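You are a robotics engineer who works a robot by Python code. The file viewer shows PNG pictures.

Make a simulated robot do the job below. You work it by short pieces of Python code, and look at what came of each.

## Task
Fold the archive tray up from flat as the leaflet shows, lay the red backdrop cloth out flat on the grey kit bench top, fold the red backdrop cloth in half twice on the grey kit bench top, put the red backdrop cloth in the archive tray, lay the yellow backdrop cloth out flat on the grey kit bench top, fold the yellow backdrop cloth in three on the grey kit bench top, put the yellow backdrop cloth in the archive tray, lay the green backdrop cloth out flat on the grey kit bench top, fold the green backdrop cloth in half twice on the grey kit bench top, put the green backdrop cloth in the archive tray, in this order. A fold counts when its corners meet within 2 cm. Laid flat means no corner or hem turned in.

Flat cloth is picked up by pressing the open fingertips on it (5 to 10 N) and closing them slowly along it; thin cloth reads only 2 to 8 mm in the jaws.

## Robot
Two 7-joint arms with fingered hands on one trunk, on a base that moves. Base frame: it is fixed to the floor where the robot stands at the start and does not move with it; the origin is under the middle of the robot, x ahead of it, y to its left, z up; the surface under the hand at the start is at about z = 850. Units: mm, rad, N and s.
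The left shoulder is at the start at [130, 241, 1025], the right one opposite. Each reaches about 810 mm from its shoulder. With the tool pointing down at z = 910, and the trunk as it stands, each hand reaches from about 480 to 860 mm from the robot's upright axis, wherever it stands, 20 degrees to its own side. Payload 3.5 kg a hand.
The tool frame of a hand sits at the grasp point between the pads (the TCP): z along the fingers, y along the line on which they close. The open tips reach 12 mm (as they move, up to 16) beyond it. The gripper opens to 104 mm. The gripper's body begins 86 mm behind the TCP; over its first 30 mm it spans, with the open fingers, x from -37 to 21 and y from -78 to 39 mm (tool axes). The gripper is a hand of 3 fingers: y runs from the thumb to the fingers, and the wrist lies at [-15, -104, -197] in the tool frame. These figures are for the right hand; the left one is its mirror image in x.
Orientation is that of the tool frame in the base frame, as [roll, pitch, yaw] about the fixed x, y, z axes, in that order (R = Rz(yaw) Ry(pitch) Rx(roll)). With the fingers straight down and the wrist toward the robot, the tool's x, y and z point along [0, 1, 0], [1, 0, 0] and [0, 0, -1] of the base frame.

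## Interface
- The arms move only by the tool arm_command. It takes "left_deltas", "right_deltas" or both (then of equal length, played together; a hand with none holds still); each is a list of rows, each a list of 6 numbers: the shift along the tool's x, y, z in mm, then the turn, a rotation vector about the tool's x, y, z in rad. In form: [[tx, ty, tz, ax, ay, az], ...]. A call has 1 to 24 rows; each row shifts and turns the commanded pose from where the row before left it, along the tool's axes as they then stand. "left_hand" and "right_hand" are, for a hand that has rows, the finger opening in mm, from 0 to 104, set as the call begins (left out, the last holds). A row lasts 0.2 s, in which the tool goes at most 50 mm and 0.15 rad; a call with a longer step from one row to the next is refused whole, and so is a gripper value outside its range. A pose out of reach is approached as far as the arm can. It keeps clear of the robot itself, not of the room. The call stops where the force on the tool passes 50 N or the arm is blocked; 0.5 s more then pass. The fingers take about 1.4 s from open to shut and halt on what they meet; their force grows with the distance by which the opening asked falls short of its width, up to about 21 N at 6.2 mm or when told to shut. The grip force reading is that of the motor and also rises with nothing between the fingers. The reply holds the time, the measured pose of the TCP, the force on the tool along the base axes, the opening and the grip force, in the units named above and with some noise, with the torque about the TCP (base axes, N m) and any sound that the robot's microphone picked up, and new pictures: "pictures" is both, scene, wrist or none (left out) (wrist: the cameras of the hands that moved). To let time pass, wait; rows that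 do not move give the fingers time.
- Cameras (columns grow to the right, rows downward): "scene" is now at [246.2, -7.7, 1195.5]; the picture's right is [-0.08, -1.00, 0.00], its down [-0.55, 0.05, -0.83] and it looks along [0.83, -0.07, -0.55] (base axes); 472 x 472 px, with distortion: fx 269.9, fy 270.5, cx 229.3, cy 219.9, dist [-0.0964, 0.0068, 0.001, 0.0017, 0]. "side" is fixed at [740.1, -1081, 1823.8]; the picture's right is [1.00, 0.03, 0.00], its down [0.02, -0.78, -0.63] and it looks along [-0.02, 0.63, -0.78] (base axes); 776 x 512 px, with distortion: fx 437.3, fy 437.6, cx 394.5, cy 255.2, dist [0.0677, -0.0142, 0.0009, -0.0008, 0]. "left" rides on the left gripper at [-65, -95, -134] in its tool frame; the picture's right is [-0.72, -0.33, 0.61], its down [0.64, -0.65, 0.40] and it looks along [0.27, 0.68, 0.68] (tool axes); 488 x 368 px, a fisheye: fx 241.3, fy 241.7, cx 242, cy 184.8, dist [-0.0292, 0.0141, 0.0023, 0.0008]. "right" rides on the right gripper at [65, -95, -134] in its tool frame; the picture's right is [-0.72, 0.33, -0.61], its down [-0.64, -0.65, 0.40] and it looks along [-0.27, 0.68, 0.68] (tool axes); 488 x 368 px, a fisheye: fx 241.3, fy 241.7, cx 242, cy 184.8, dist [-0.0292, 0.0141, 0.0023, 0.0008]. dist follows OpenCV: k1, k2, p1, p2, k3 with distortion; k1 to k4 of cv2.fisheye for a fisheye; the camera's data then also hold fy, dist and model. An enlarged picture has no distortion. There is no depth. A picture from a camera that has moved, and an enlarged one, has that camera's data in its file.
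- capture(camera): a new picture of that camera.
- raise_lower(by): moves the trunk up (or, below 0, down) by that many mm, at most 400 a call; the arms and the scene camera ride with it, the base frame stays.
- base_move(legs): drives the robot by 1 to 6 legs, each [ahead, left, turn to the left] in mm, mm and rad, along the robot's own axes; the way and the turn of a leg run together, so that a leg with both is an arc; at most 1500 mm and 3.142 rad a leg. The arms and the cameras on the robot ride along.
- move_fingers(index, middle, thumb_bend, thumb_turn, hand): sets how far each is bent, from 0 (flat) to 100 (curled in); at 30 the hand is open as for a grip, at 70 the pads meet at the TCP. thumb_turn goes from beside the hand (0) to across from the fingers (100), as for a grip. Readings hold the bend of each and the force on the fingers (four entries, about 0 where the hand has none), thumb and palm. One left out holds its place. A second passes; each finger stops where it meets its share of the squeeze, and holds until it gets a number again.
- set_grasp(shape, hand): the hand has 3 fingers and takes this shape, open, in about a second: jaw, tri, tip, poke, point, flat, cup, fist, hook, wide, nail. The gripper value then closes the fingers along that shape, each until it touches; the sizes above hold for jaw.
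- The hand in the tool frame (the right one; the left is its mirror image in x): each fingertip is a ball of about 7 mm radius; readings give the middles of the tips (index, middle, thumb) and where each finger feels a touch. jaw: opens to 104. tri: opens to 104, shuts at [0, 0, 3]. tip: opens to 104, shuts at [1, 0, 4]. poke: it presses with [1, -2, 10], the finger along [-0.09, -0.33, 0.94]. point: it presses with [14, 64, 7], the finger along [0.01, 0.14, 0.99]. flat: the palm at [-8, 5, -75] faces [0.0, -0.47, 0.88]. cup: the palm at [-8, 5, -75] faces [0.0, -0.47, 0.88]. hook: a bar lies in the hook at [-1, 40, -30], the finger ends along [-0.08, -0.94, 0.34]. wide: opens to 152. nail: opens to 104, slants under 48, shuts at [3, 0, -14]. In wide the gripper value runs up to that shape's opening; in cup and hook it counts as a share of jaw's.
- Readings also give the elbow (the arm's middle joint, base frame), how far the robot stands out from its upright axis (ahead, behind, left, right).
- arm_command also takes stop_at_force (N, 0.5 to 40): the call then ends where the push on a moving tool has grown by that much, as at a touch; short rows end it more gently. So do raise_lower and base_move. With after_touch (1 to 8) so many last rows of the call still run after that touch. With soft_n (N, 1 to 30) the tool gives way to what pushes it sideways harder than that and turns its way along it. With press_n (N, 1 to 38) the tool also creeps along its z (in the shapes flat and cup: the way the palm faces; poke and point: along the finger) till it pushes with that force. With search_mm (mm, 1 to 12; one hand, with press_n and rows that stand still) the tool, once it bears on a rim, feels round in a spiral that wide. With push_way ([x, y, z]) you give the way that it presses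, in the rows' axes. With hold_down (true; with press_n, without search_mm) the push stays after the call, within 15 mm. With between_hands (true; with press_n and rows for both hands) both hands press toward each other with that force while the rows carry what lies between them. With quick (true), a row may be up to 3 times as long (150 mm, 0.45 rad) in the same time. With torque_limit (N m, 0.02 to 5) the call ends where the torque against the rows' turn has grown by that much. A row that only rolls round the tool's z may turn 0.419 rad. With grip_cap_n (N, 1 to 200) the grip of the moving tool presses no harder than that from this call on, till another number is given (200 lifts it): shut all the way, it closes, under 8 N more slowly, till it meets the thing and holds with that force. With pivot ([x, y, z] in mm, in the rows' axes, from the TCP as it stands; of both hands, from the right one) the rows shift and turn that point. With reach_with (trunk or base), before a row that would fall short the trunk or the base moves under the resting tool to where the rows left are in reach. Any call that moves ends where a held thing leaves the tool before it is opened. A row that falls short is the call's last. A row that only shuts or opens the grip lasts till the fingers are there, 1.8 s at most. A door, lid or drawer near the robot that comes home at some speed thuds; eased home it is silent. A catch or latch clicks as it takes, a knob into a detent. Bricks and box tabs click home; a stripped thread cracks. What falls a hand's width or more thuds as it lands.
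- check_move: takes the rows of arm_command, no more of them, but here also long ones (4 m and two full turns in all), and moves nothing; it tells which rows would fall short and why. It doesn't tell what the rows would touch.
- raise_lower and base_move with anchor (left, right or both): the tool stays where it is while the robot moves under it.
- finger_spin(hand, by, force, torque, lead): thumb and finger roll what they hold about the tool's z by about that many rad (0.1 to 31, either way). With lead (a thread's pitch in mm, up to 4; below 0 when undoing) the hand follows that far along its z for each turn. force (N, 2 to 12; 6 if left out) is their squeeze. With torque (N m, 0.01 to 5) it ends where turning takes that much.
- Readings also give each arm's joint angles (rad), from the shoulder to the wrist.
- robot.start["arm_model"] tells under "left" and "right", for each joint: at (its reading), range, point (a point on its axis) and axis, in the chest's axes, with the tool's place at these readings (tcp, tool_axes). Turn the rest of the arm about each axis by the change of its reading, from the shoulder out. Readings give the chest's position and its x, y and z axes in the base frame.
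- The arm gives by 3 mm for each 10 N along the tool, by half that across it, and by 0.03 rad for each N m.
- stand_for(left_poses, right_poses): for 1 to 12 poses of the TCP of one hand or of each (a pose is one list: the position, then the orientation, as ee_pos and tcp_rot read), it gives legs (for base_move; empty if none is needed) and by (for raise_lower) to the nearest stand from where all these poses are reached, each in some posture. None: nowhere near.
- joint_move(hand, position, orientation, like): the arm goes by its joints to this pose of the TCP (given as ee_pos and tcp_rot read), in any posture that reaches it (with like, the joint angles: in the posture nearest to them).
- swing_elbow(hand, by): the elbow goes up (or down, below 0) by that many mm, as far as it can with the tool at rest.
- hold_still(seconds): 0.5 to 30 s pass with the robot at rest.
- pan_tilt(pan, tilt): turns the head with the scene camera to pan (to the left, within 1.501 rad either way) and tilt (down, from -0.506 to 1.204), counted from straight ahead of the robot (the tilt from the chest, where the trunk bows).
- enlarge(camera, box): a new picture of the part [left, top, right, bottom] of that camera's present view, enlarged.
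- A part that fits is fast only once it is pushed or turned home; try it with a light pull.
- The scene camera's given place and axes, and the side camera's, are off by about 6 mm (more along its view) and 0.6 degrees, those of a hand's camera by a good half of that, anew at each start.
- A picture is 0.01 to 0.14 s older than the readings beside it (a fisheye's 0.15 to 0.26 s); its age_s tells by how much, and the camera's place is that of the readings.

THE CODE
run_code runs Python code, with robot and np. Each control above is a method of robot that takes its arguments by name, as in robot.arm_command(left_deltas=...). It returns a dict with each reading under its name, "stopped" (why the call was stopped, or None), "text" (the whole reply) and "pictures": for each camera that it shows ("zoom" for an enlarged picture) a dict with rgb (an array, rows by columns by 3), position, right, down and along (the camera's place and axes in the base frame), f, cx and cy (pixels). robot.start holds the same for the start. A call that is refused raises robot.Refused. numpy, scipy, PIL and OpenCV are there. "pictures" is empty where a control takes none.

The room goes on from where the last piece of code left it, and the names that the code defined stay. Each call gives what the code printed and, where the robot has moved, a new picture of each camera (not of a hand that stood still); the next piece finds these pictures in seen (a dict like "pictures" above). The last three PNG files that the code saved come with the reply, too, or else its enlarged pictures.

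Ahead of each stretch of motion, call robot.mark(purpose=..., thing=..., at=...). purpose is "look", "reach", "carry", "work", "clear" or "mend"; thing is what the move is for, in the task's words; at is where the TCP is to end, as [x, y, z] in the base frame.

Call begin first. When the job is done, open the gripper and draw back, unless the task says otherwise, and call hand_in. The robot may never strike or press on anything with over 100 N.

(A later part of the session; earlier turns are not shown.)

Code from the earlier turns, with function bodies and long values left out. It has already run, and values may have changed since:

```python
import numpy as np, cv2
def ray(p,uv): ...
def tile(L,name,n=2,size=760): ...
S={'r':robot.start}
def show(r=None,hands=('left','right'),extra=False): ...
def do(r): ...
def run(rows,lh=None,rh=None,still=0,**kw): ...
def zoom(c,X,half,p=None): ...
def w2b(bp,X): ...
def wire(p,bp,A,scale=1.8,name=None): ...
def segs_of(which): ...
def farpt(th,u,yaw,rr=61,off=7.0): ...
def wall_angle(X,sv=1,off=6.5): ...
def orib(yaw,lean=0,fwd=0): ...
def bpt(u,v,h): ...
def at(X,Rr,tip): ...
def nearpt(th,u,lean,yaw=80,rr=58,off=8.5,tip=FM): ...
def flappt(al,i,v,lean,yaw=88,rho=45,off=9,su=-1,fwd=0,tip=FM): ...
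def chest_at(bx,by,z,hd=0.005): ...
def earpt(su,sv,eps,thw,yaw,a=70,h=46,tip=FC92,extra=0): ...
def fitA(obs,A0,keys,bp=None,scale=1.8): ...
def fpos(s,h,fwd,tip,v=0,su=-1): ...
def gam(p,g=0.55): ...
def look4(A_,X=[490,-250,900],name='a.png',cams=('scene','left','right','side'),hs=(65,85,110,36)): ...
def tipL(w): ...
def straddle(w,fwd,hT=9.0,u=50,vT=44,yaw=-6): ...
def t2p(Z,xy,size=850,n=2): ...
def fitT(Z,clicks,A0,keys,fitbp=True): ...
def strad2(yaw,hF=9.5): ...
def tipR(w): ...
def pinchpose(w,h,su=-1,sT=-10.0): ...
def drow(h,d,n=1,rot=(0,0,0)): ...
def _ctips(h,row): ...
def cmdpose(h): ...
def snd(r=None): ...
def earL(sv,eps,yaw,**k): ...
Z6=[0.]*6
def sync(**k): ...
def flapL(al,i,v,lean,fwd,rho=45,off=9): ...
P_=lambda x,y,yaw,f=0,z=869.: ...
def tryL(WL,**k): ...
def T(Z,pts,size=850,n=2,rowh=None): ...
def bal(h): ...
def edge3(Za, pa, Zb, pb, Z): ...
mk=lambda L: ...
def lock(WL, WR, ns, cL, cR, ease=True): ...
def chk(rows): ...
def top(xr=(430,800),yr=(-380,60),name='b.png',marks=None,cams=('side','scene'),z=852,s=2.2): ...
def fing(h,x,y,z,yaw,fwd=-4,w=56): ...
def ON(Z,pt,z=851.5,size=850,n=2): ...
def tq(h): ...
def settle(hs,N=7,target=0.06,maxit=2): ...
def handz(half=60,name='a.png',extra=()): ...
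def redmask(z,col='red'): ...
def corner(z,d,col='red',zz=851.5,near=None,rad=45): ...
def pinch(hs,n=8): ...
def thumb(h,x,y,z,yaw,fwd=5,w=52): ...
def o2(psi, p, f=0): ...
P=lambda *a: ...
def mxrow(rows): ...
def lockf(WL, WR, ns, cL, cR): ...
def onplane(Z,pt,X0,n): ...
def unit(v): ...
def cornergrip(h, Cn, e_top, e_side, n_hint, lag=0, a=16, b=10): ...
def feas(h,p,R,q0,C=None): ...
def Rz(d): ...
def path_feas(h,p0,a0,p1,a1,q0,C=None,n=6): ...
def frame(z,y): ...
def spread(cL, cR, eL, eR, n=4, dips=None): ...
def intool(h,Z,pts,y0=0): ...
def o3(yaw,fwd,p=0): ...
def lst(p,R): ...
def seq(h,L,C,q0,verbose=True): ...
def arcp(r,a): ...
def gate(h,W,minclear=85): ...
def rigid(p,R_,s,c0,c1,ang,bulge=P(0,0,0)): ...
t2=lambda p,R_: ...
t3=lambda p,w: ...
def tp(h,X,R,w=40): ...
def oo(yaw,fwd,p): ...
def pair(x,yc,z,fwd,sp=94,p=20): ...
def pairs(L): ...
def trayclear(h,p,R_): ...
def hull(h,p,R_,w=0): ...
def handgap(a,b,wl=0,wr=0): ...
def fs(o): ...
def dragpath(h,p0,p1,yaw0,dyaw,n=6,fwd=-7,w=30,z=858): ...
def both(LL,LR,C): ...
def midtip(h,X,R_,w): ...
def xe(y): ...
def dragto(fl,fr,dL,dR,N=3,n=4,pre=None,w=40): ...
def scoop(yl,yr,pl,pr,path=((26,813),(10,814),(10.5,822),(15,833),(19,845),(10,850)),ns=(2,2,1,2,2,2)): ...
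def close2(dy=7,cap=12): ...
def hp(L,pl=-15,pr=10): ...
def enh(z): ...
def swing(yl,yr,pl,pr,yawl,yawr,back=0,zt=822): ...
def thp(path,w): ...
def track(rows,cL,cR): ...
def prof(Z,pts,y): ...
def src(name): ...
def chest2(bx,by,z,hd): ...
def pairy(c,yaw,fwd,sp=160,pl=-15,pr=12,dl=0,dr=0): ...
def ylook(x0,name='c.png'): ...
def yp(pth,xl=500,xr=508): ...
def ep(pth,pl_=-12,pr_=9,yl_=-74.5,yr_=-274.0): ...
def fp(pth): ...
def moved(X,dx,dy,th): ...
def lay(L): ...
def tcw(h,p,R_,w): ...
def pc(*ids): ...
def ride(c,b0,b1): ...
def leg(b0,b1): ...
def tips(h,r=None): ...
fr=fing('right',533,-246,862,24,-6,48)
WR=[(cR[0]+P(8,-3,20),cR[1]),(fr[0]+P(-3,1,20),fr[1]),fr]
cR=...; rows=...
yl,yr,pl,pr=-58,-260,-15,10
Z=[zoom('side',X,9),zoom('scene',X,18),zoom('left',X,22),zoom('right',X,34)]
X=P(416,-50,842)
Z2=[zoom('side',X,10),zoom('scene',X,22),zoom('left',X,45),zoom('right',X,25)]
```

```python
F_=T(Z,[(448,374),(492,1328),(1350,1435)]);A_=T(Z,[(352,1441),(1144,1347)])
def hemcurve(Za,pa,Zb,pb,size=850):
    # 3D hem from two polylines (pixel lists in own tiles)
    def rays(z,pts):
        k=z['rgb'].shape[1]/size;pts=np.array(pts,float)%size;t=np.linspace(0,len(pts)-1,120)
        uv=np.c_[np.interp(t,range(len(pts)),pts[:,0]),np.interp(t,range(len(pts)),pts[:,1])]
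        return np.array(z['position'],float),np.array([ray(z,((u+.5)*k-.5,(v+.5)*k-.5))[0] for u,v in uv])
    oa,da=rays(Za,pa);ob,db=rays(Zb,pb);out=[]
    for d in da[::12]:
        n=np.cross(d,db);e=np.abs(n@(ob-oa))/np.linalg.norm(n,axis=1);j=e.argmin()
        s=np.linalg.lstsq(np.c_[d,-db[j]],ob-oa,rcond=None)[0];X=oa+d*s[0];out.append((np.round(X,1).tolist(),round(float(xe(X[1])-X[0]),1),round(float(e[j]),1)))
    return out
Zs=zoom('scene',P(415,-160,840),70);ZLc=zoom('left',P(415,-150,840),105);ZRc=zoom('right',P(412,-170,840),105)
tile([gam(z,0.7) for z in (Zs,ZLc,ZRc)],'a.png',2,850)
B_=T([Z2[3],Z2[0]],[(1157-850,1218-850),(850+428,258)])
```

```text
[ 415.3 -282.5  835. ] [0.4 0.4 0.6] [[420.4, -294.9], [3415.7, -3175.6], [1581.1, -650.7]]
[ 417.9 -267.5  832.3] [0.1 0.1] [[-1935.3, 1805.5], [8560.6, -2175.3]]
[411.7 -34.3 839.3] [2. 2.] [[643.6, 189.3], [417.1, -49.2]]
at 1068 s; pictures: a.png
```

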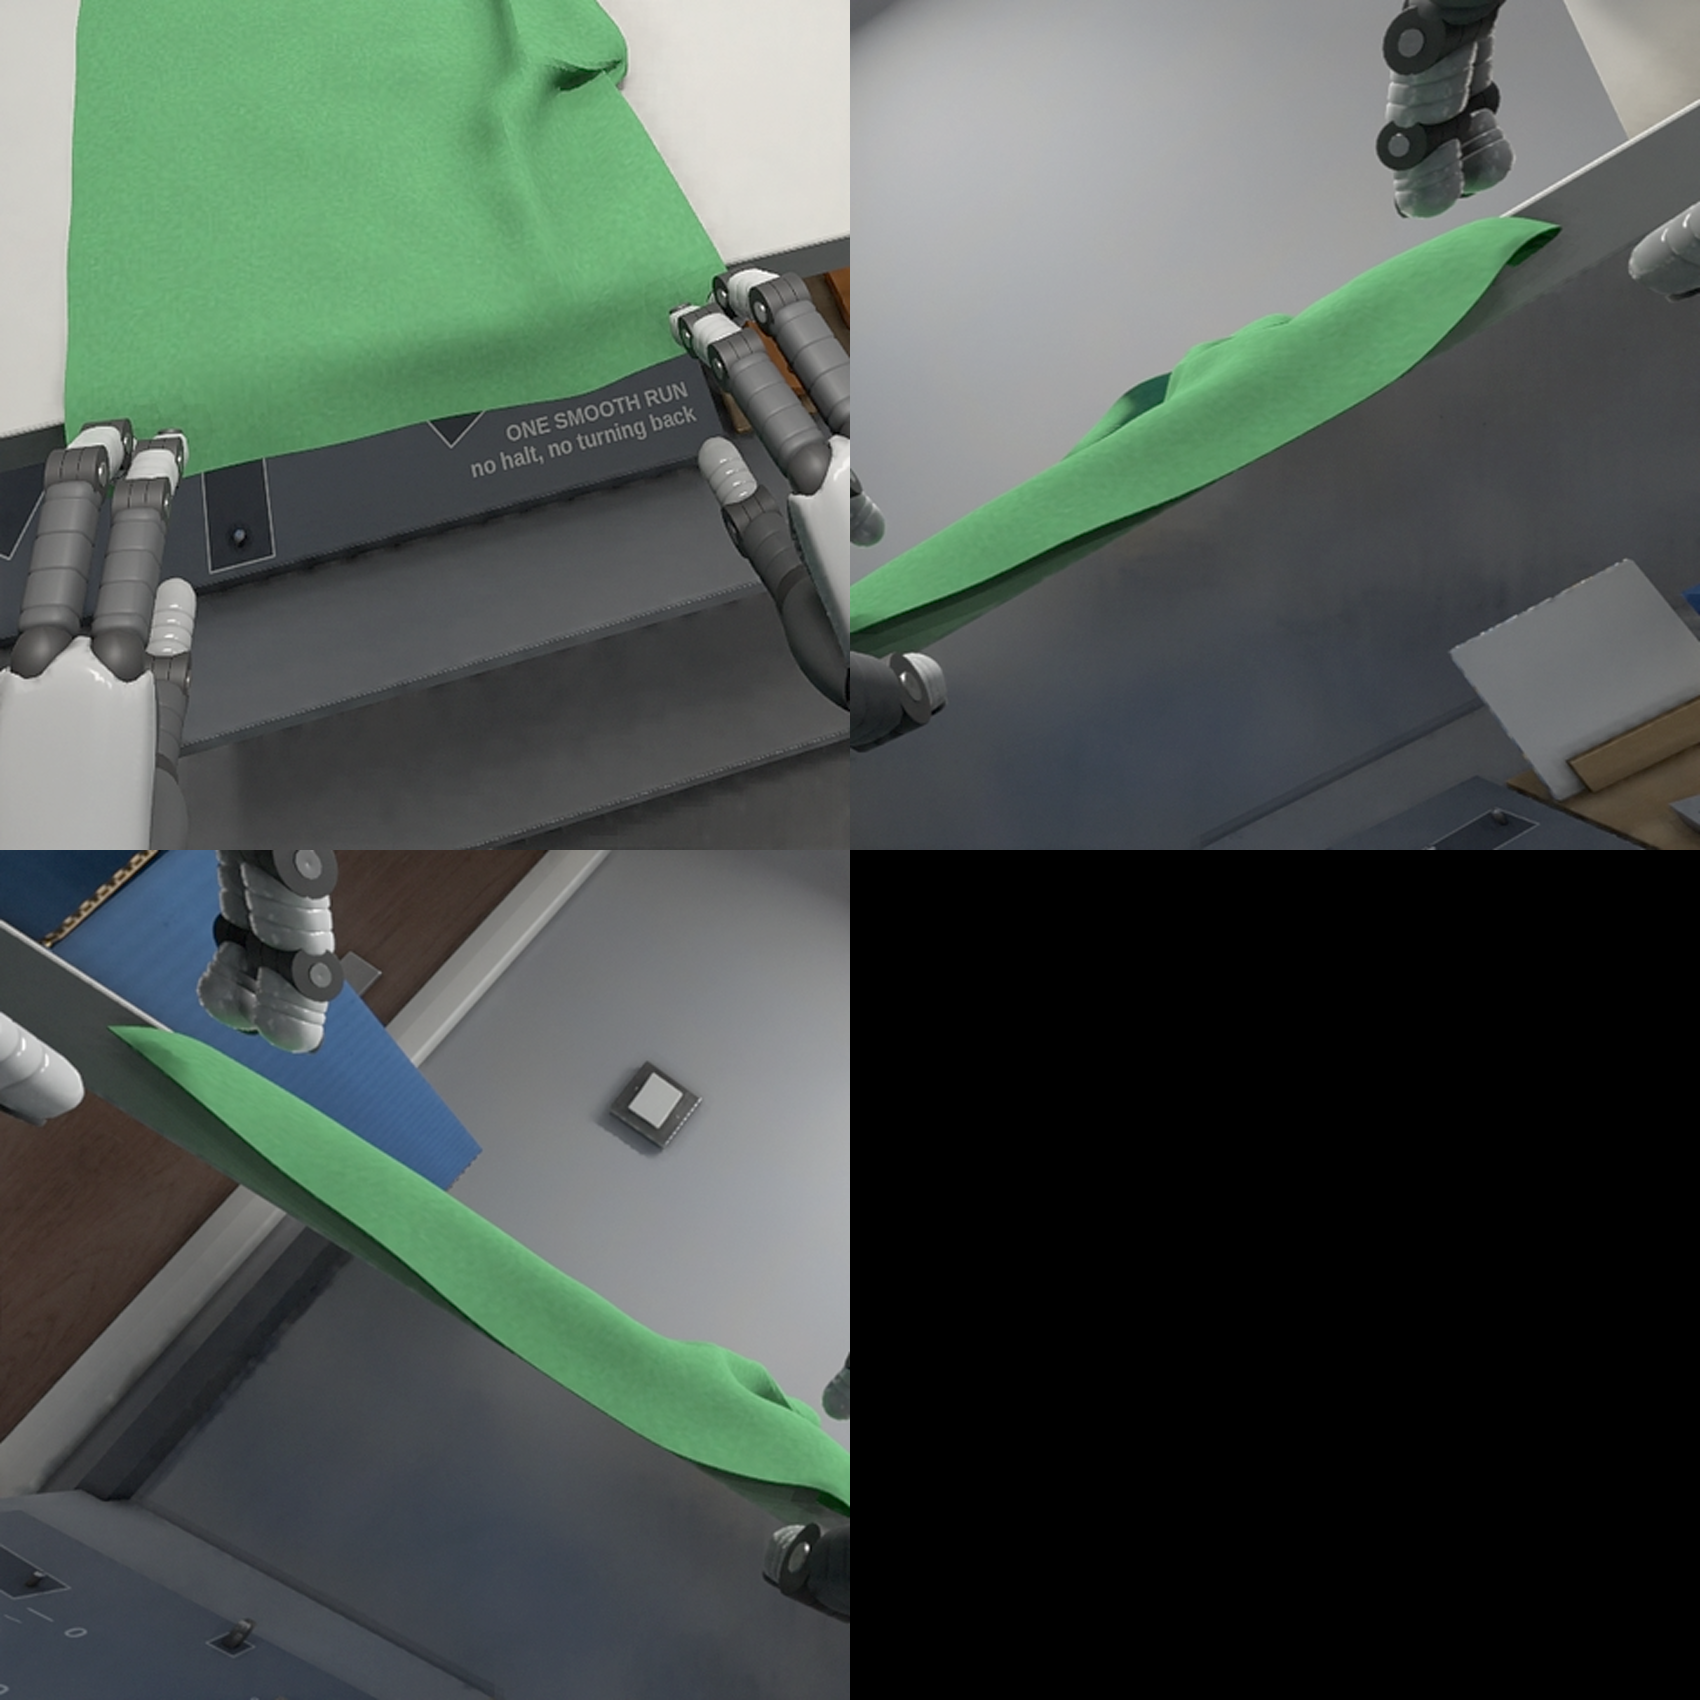

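```python
sc=[(110,492),(190,474),(300,450),(400,427),(500,407),(590,389),(640,370),(690,352)]
lf=[(850,632),(950,598),(1050,553),(1150,508),(1200,488),(1300,435),(1400,377),(1450,330),(1490,280),(1520,245)]
rt=[(108,1027),(200,1103),(300,1185),(400,1257),(500,1342),(600,1408),(700,1464),(760,1479),(820,1490)]
for x in hemcurve(Zs,sc,ZLc,lf): print(x)
print()
for x in hemcurve(Zs,sc,ZRc,rt): print(x)
```

```text
([414.7, -41.8, 837.5], 21.1, 1.2)
([415.2, -61.3, 834.1], 20.1, 0.6)
([415.6, -85.6, 830.1], 19.1, 0.2)
([415.3, -113.6, 827.4], 18.6, 0.0)
([415.2, -140.1, 824.8], 17.9, 0.4)
([414.6, -167.1, 822.1], 17.8, 0.2)
([413.0, -193.6, 821.5], 18.6, 0.4)
([411.2, -218.4, 821.8], 19.8, 0.1)
([410.7, -233.3, 825.4], 19.9, 0.4)
([409.8, -246.9, 830.3], 20.5, 0.4)

([414.0, -42.0, 839.1], 21.8, 0.3)
([414.3, -61.4, 836.3], 21.0, 0.3)
([414.4, -85.7, 832.9], 20.2, 0.8)
([414.1, -113.5, 830.3], 19.8, 0.4)
([414.6, -140.0, 826.4], 18.6, 0.7)
([414.1, -167.0, 823.3], 18.3, 0.1)
([412.6, -193.4, 822.5], 19.0, 0.5)
([410.6, -218.2, 823.3], 20.4, 0.1)
([410.8, -233.3, 825.1], 19.8, 0.6)
([410.1, -247.1, 829.6], 20.1, 0.4)
at 1068 s; pictures: none, as the robot has not moved
```

```python
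yl,yr=-58,-245
robot.mark(purpose='reach',thing='green backdrop cloth',at=[428,-245,866])
scoop(yl,yr,pl,pr,path=((27,818),(10.5,820),(10.5,831),(12,843),(13.5,849),(12.5,854.5)),ns=(2,2,1,1,1,1))
Z=[zoom('side',P(420,-160,850),36),zoom('scene',P(420,-160,850),85),zoom('left',P(415,-70,855),60),zoom('right',P(410,-245,855),60)]
tile([gam(z,0.65) for z in Z],'a.png',2,850)
```

```text
8 rows [(np.float64(14.9), np.float64(0.0)), (np.float64(18.3), np.float64(0.0))] every row is in reach
left fingertips at the last pose, as now bent (base frame): [[451.0, -64.0, 902.0], [454.0, -48.0, 899.0], [423.0, -58.0, 855.0]]
right fingertips at the last pose, as now bent (base frame): [[446.0, -239.0, 901.0], [448.0, -255.0, 899.0], [418.0, -245.0, 854.0]]
t 1071.4 stopped: None base [21.3, -80.2, -0.008]
  left [434.2 -56.4 879.2] z [ 0.8 -0.3 -0.5] y [ 0.5 -0.   0.9] F [-1.1, 0.5, 0.0] w 40.9 g 0.1 ff [0.0, 0.0, 0.0, 0.0, 0.1, 0.0]
  right [ 429.8 -246.5  880.8] z [ 0.8  0.2 -0.5] y [ 0.5 -0.   0.9] F [-1.5, 0.0, -0.3] w 39.2 g 0.1 ff [0.0, 0.0, 0.1, 0.0, 0.0, 0.0]
   left joints allow a turn about the tool's z of : [5.061, -2.094]
   right joints allow a turn about the tool's z of : [0.873, -4.712]
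   stops so far : 1, the hardest at 67 N
at 1071 s; pictures: scene, right, left, side, a.png
```

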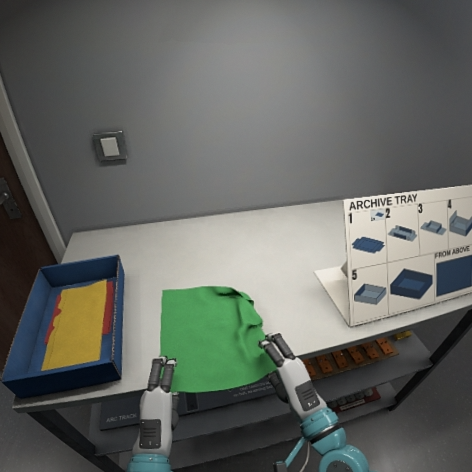

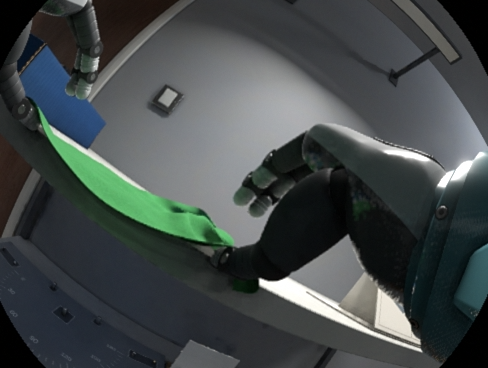

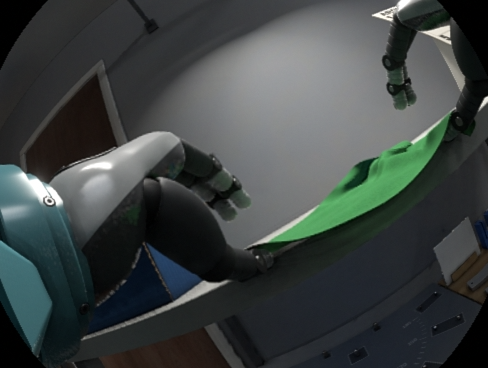

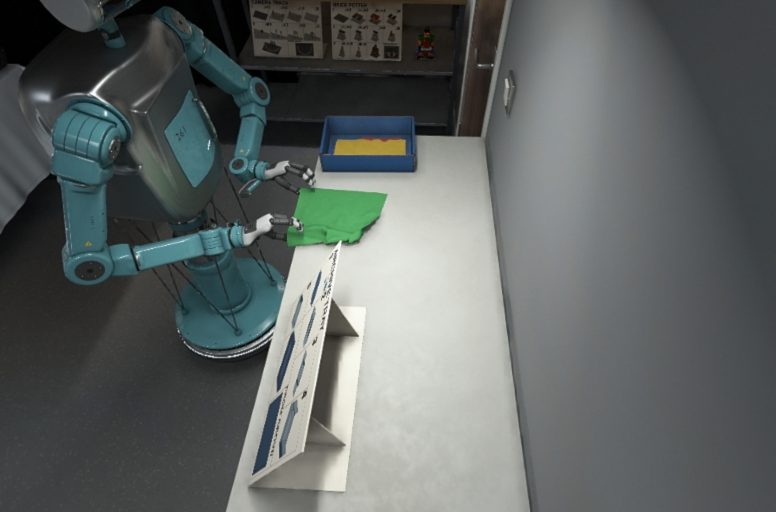

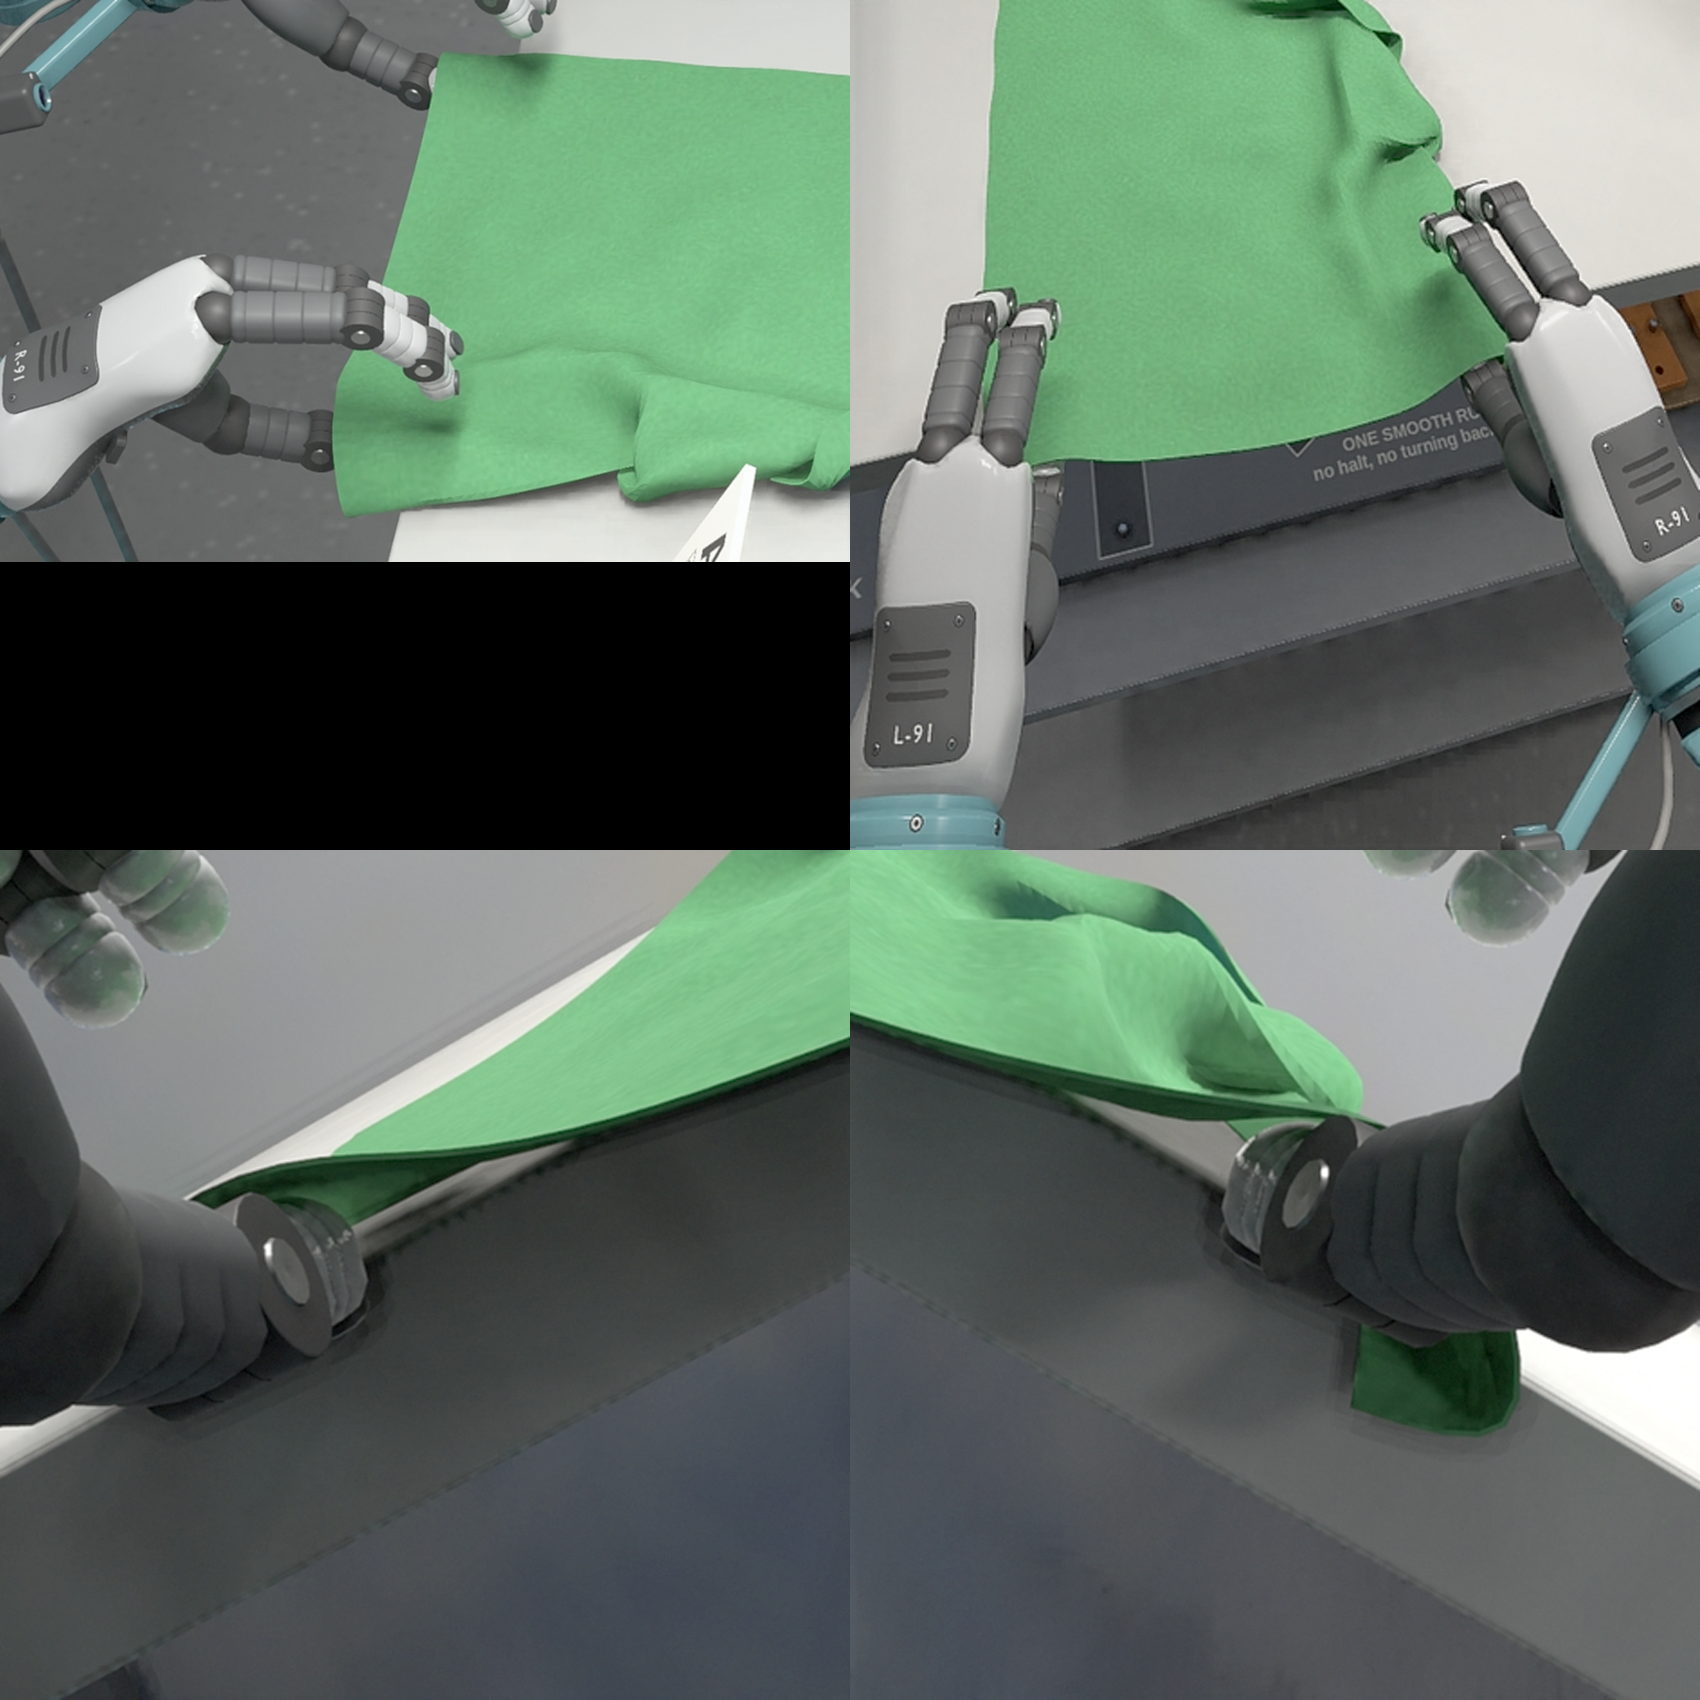

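```python
robot.mark(purpose='work',thing='green backdrop cloth',at=[550,-245,1160])
close2(dy=7,cap=11)
cL,cR=cmdpose('left'),cmdpose('right');print(cL[0],cR[0])
path=[(447,910,50),(490,1000,32),(530,1090,18),(550,1160,12)]
WL=[(P(x+3,-58,z),o3(0,f,-15)) for x,z,f in path];WR=[(P(x-1,-245.5,z),o3(0,f,14)) for x,z,f in path]
rows=lockf(WL,WR,[3,4,4,4],cL,cR)
okL=gate('left',WL)
if gate('right',WR) and chk(rows) and min(S['r'][h+'_grasp_force'] for h in ('left','right'))>6:
    run(rows,still=5);show(S['r'],extra=True)
X=P(560,-165,1020)
Z=[zoom('side',X,65),zoom('scene',X,130),zoom('left',P(560,-200,1020),130),zoom('right',P(560,-200,1020),150)]
tile([gam(z,0.7) for z in Z],'a.png',2,850)
```

```text
t 1073.5 stopped: None base [21.3, -80.2, -0.008]
  left [431.3 -57.9 875.3] z [ 0.8 -0.3 -0.5] y [ 0.5 -0.   0.9] F [-0.4, 0.6, -0.3] w 0.2 g 4.5 ff [0.1, 0.1, 0.1, 0.1, 0.0, 0.0]
  right [ 425.9 -245.7  875.1] z [ 0.8  0.2 -0.5] y [ 0.5 -0.   0.9] F [0.7, 0.1, -0.3] w 0.0 g 3.8 ff [0.1, 0.1, 0.0, 0.0, 0.0, 0.0]
   left_mean force : [-0.09, 0.05, 0.06]
   right_mean force : [-0.12, -0.02, -0.05]
   left joints allow a turn about the tool's z of : [5.061, -2.094]
   right joints allow a turn about the tool's z of : [0.873, -4.712]
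   stops so far : 1, the hardest at 67 N
[430.8 -57.4 873. ] [ 424.6 -245.8  873. ]
left [(0.0, 0.0, 0.53, 4.0, 418.0), (0.0, 0.0, 0.27, 4.0, 419.0), (0.0, 0.0, 0.39, 4.0, 420.0), (0.0, 0.0, 0.34, 6.0, 423.0)]
right [(0.0, 0.0, 0.38, 4.0, 230.0), (0.0, 0.0, 0.1, 4.0, 233.0), (0.0, 0.0, 0.23, 4.0, 236.0), (0.0, 0.0, 0.34, 6.0, 241.0)]
15 rows [(np.float64(27.2), np.float64(0.084)), (np.float64(27.2), np.float64(0.084))] every row is in reach
left fingertips at the last pose, as now bent (base frame): [[555.0, -64.0, 1159.0], [555.0, -49.0, 1154.0], [545.0, -58.0, 1154.0]]
right fingertips at the last pose, as now bent (base frame): [[554.0, -240.0, 1158.0], [550.0, -254.0, 1155.0], [543.0, -246.0, 1155.0]]
at 1074 s; pictures: scene, right, left, side, a.png
```

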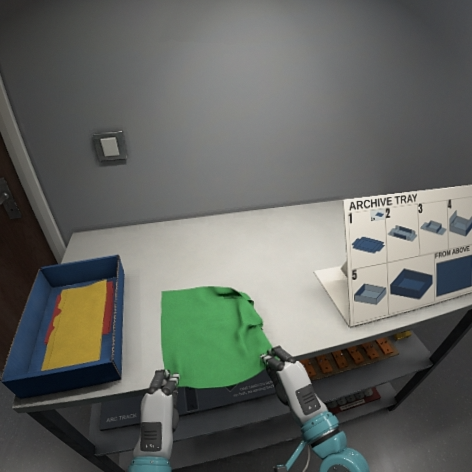

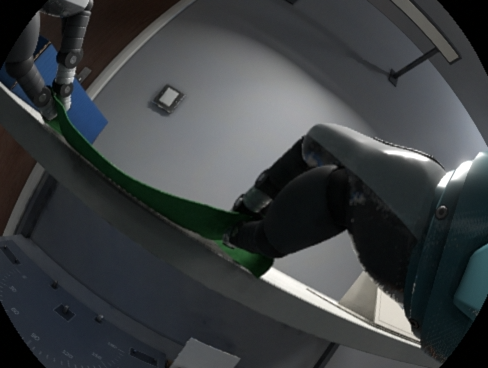

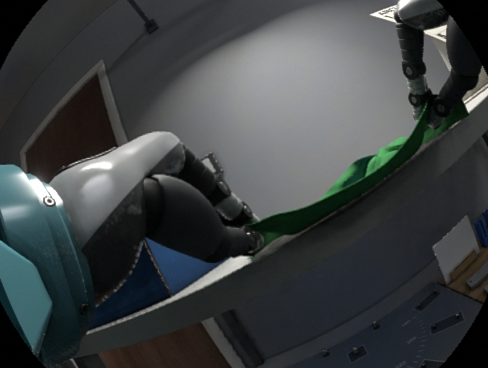

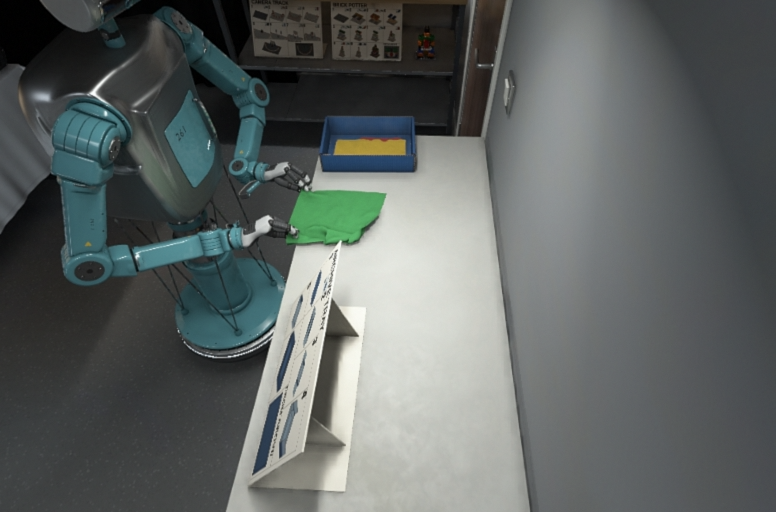

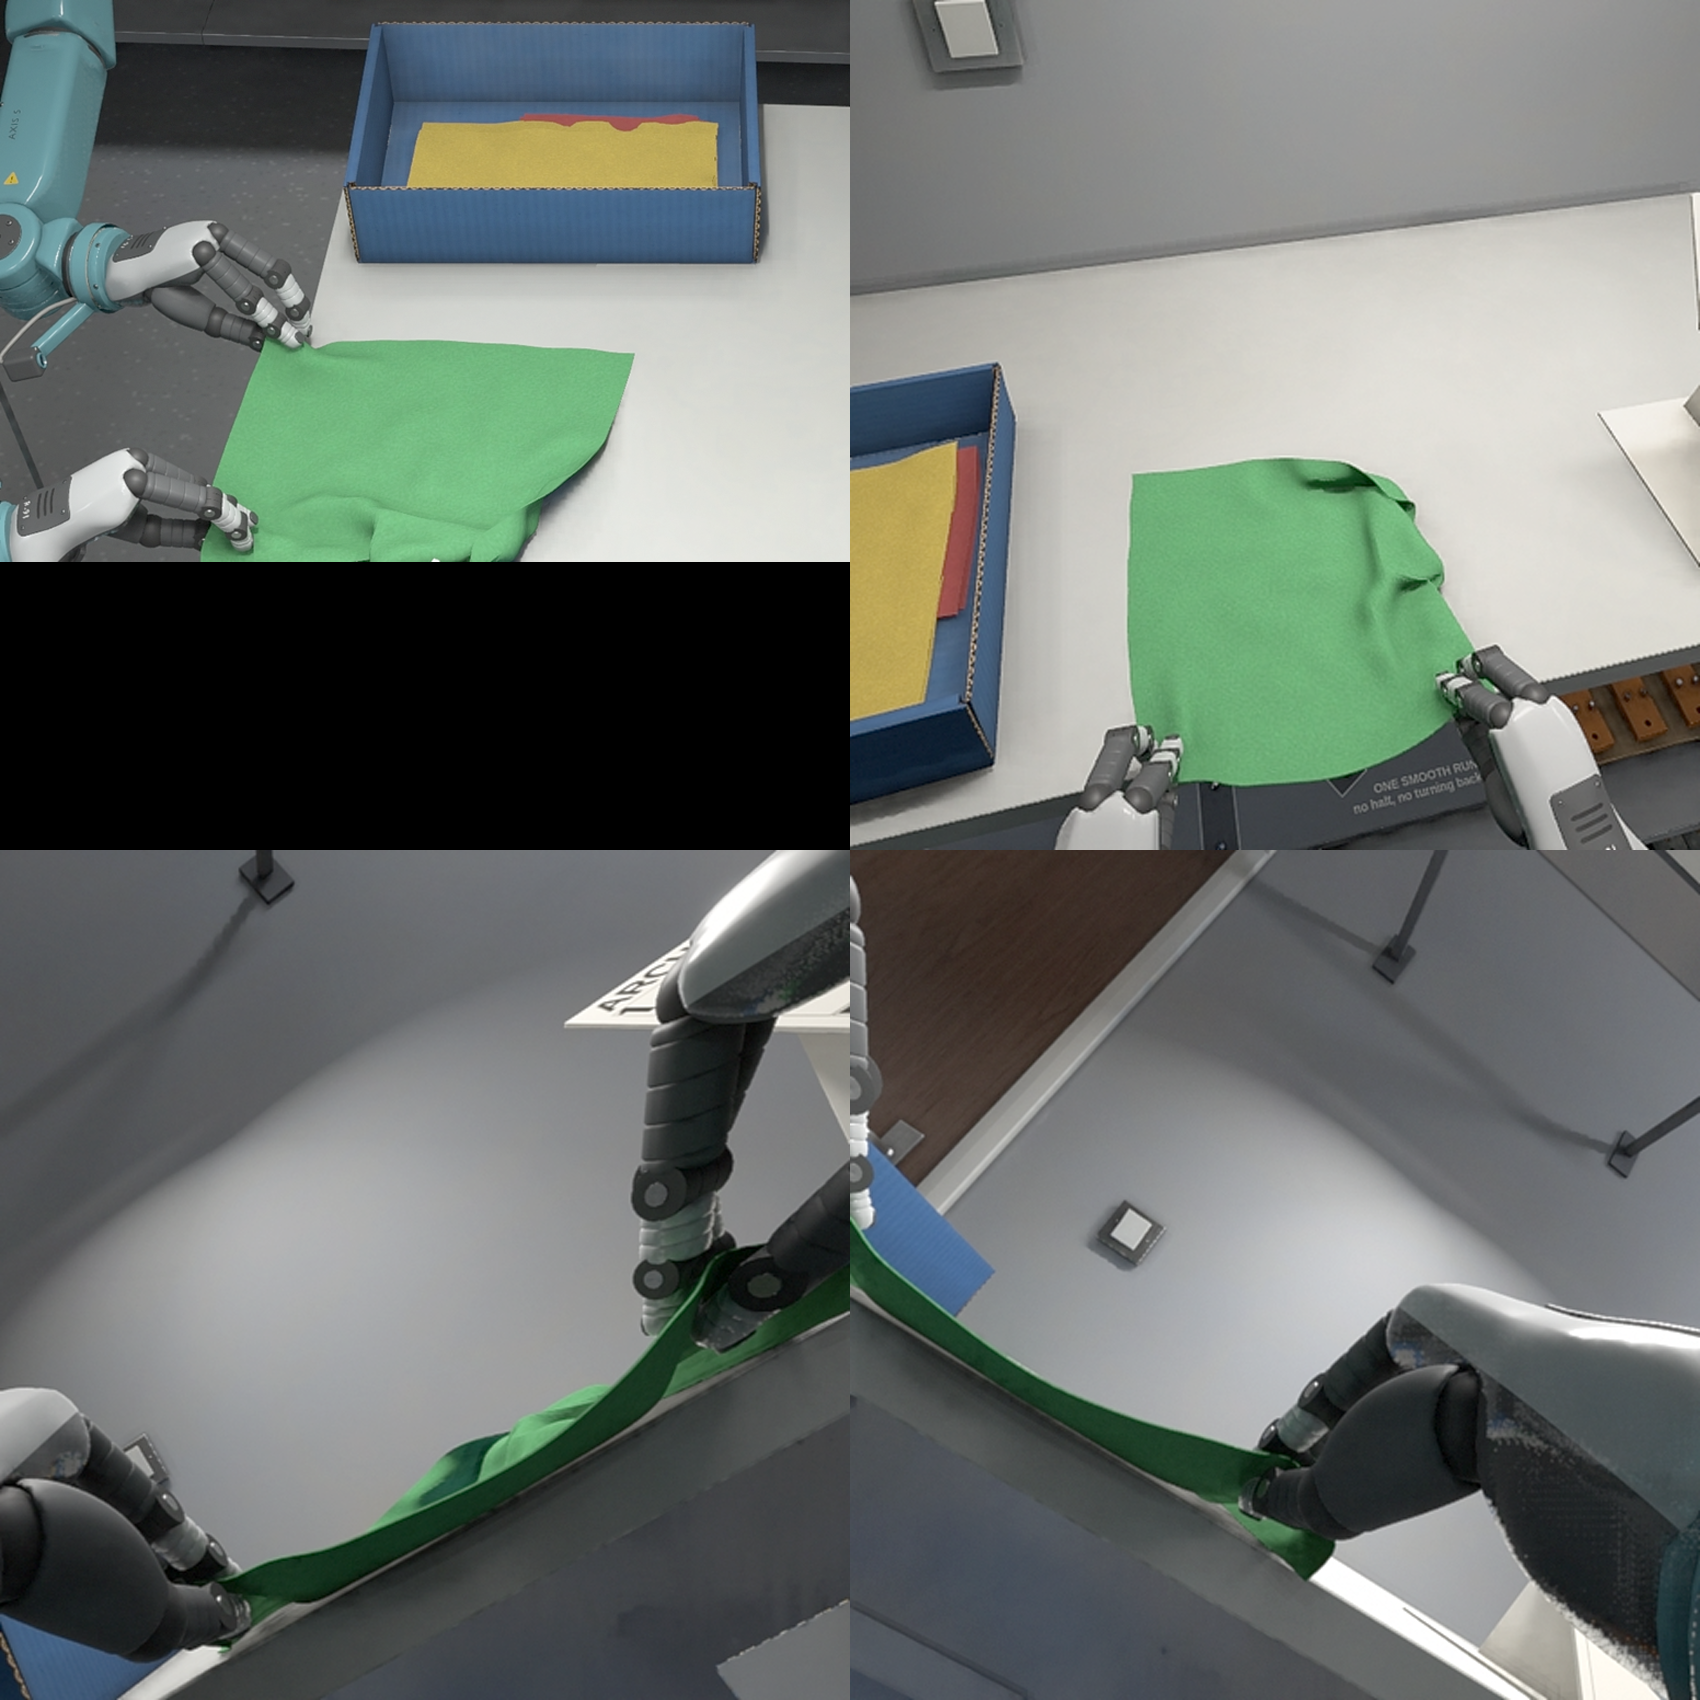

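```python
rows2={h:[Z6]+v for h,v in rows.items()}
run(rows2,lh=0,rh=0,still=5,grip_cap_n=12);show(S['r'],extra=True)
X=P(560,-165,1020)
Z=[zoom('side',X,75),zoom('scene',X,130),zoom('left',P(560,-200,1020),130),zoom('right',P(560,-200,1020),150)]
tile([gam(z,0.7) for z in Z],'a.png',2,850)
```

```text
t 1078.6 stopped: None base [21.3, -80.2, -0.008]
  left [ 553.6  -59.9 1159.3] z [ 0.2 -0.3 -0.9] y [1.  0.  0.2] F [-0.6, -0.3, 0.1] w 0.2 g 11.2 ff [0.1, 0.0, 0.1, 0.0, 0.0, 0.0]
    q [1.388, 0.356, -0.967, 1.946, 0.661, -1.674, 1.262] elbow [365.2, 240.4, 1175.5] tips [[557.6, -64.6, 1157.0], [555.6, -49.0, 1152.6], [547.4, -60.1, 1153.6]]
  right [ 549.9 -245.4 1160.2] z [ 0.2  0.2 -0.9] y [ 1.  -0.   0.2] F [0.1, 0.0, -0.4] w 0.0 g 12.0 ff [0.0, 0.0, 0.0, 0.1, 0.0, 0.1]
    q [1.093, 0.567, -0.504, 2.091, 0.733, -1.726, 0.883] elbow [310.5, -473.9, 1120.7] tips [[554.4, -242.7, 1158.1], [551.3, -254.8, 1153.9], [543.4, -246.3, 1155.8]]
   left_mean force : [0.11, 0.01, 0.05]
   right_mean force : [0.12, -0.16, 0.13]
   left joints allow a turn about the tool's z of : [2.967, -2.094]
   right joints allow a turn about the tool's z of : [2.618, -3.665]
   stops so far : 1, the hardest at 67 N
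at 1080 s; pictures: scene, right, left, side, a.png
```

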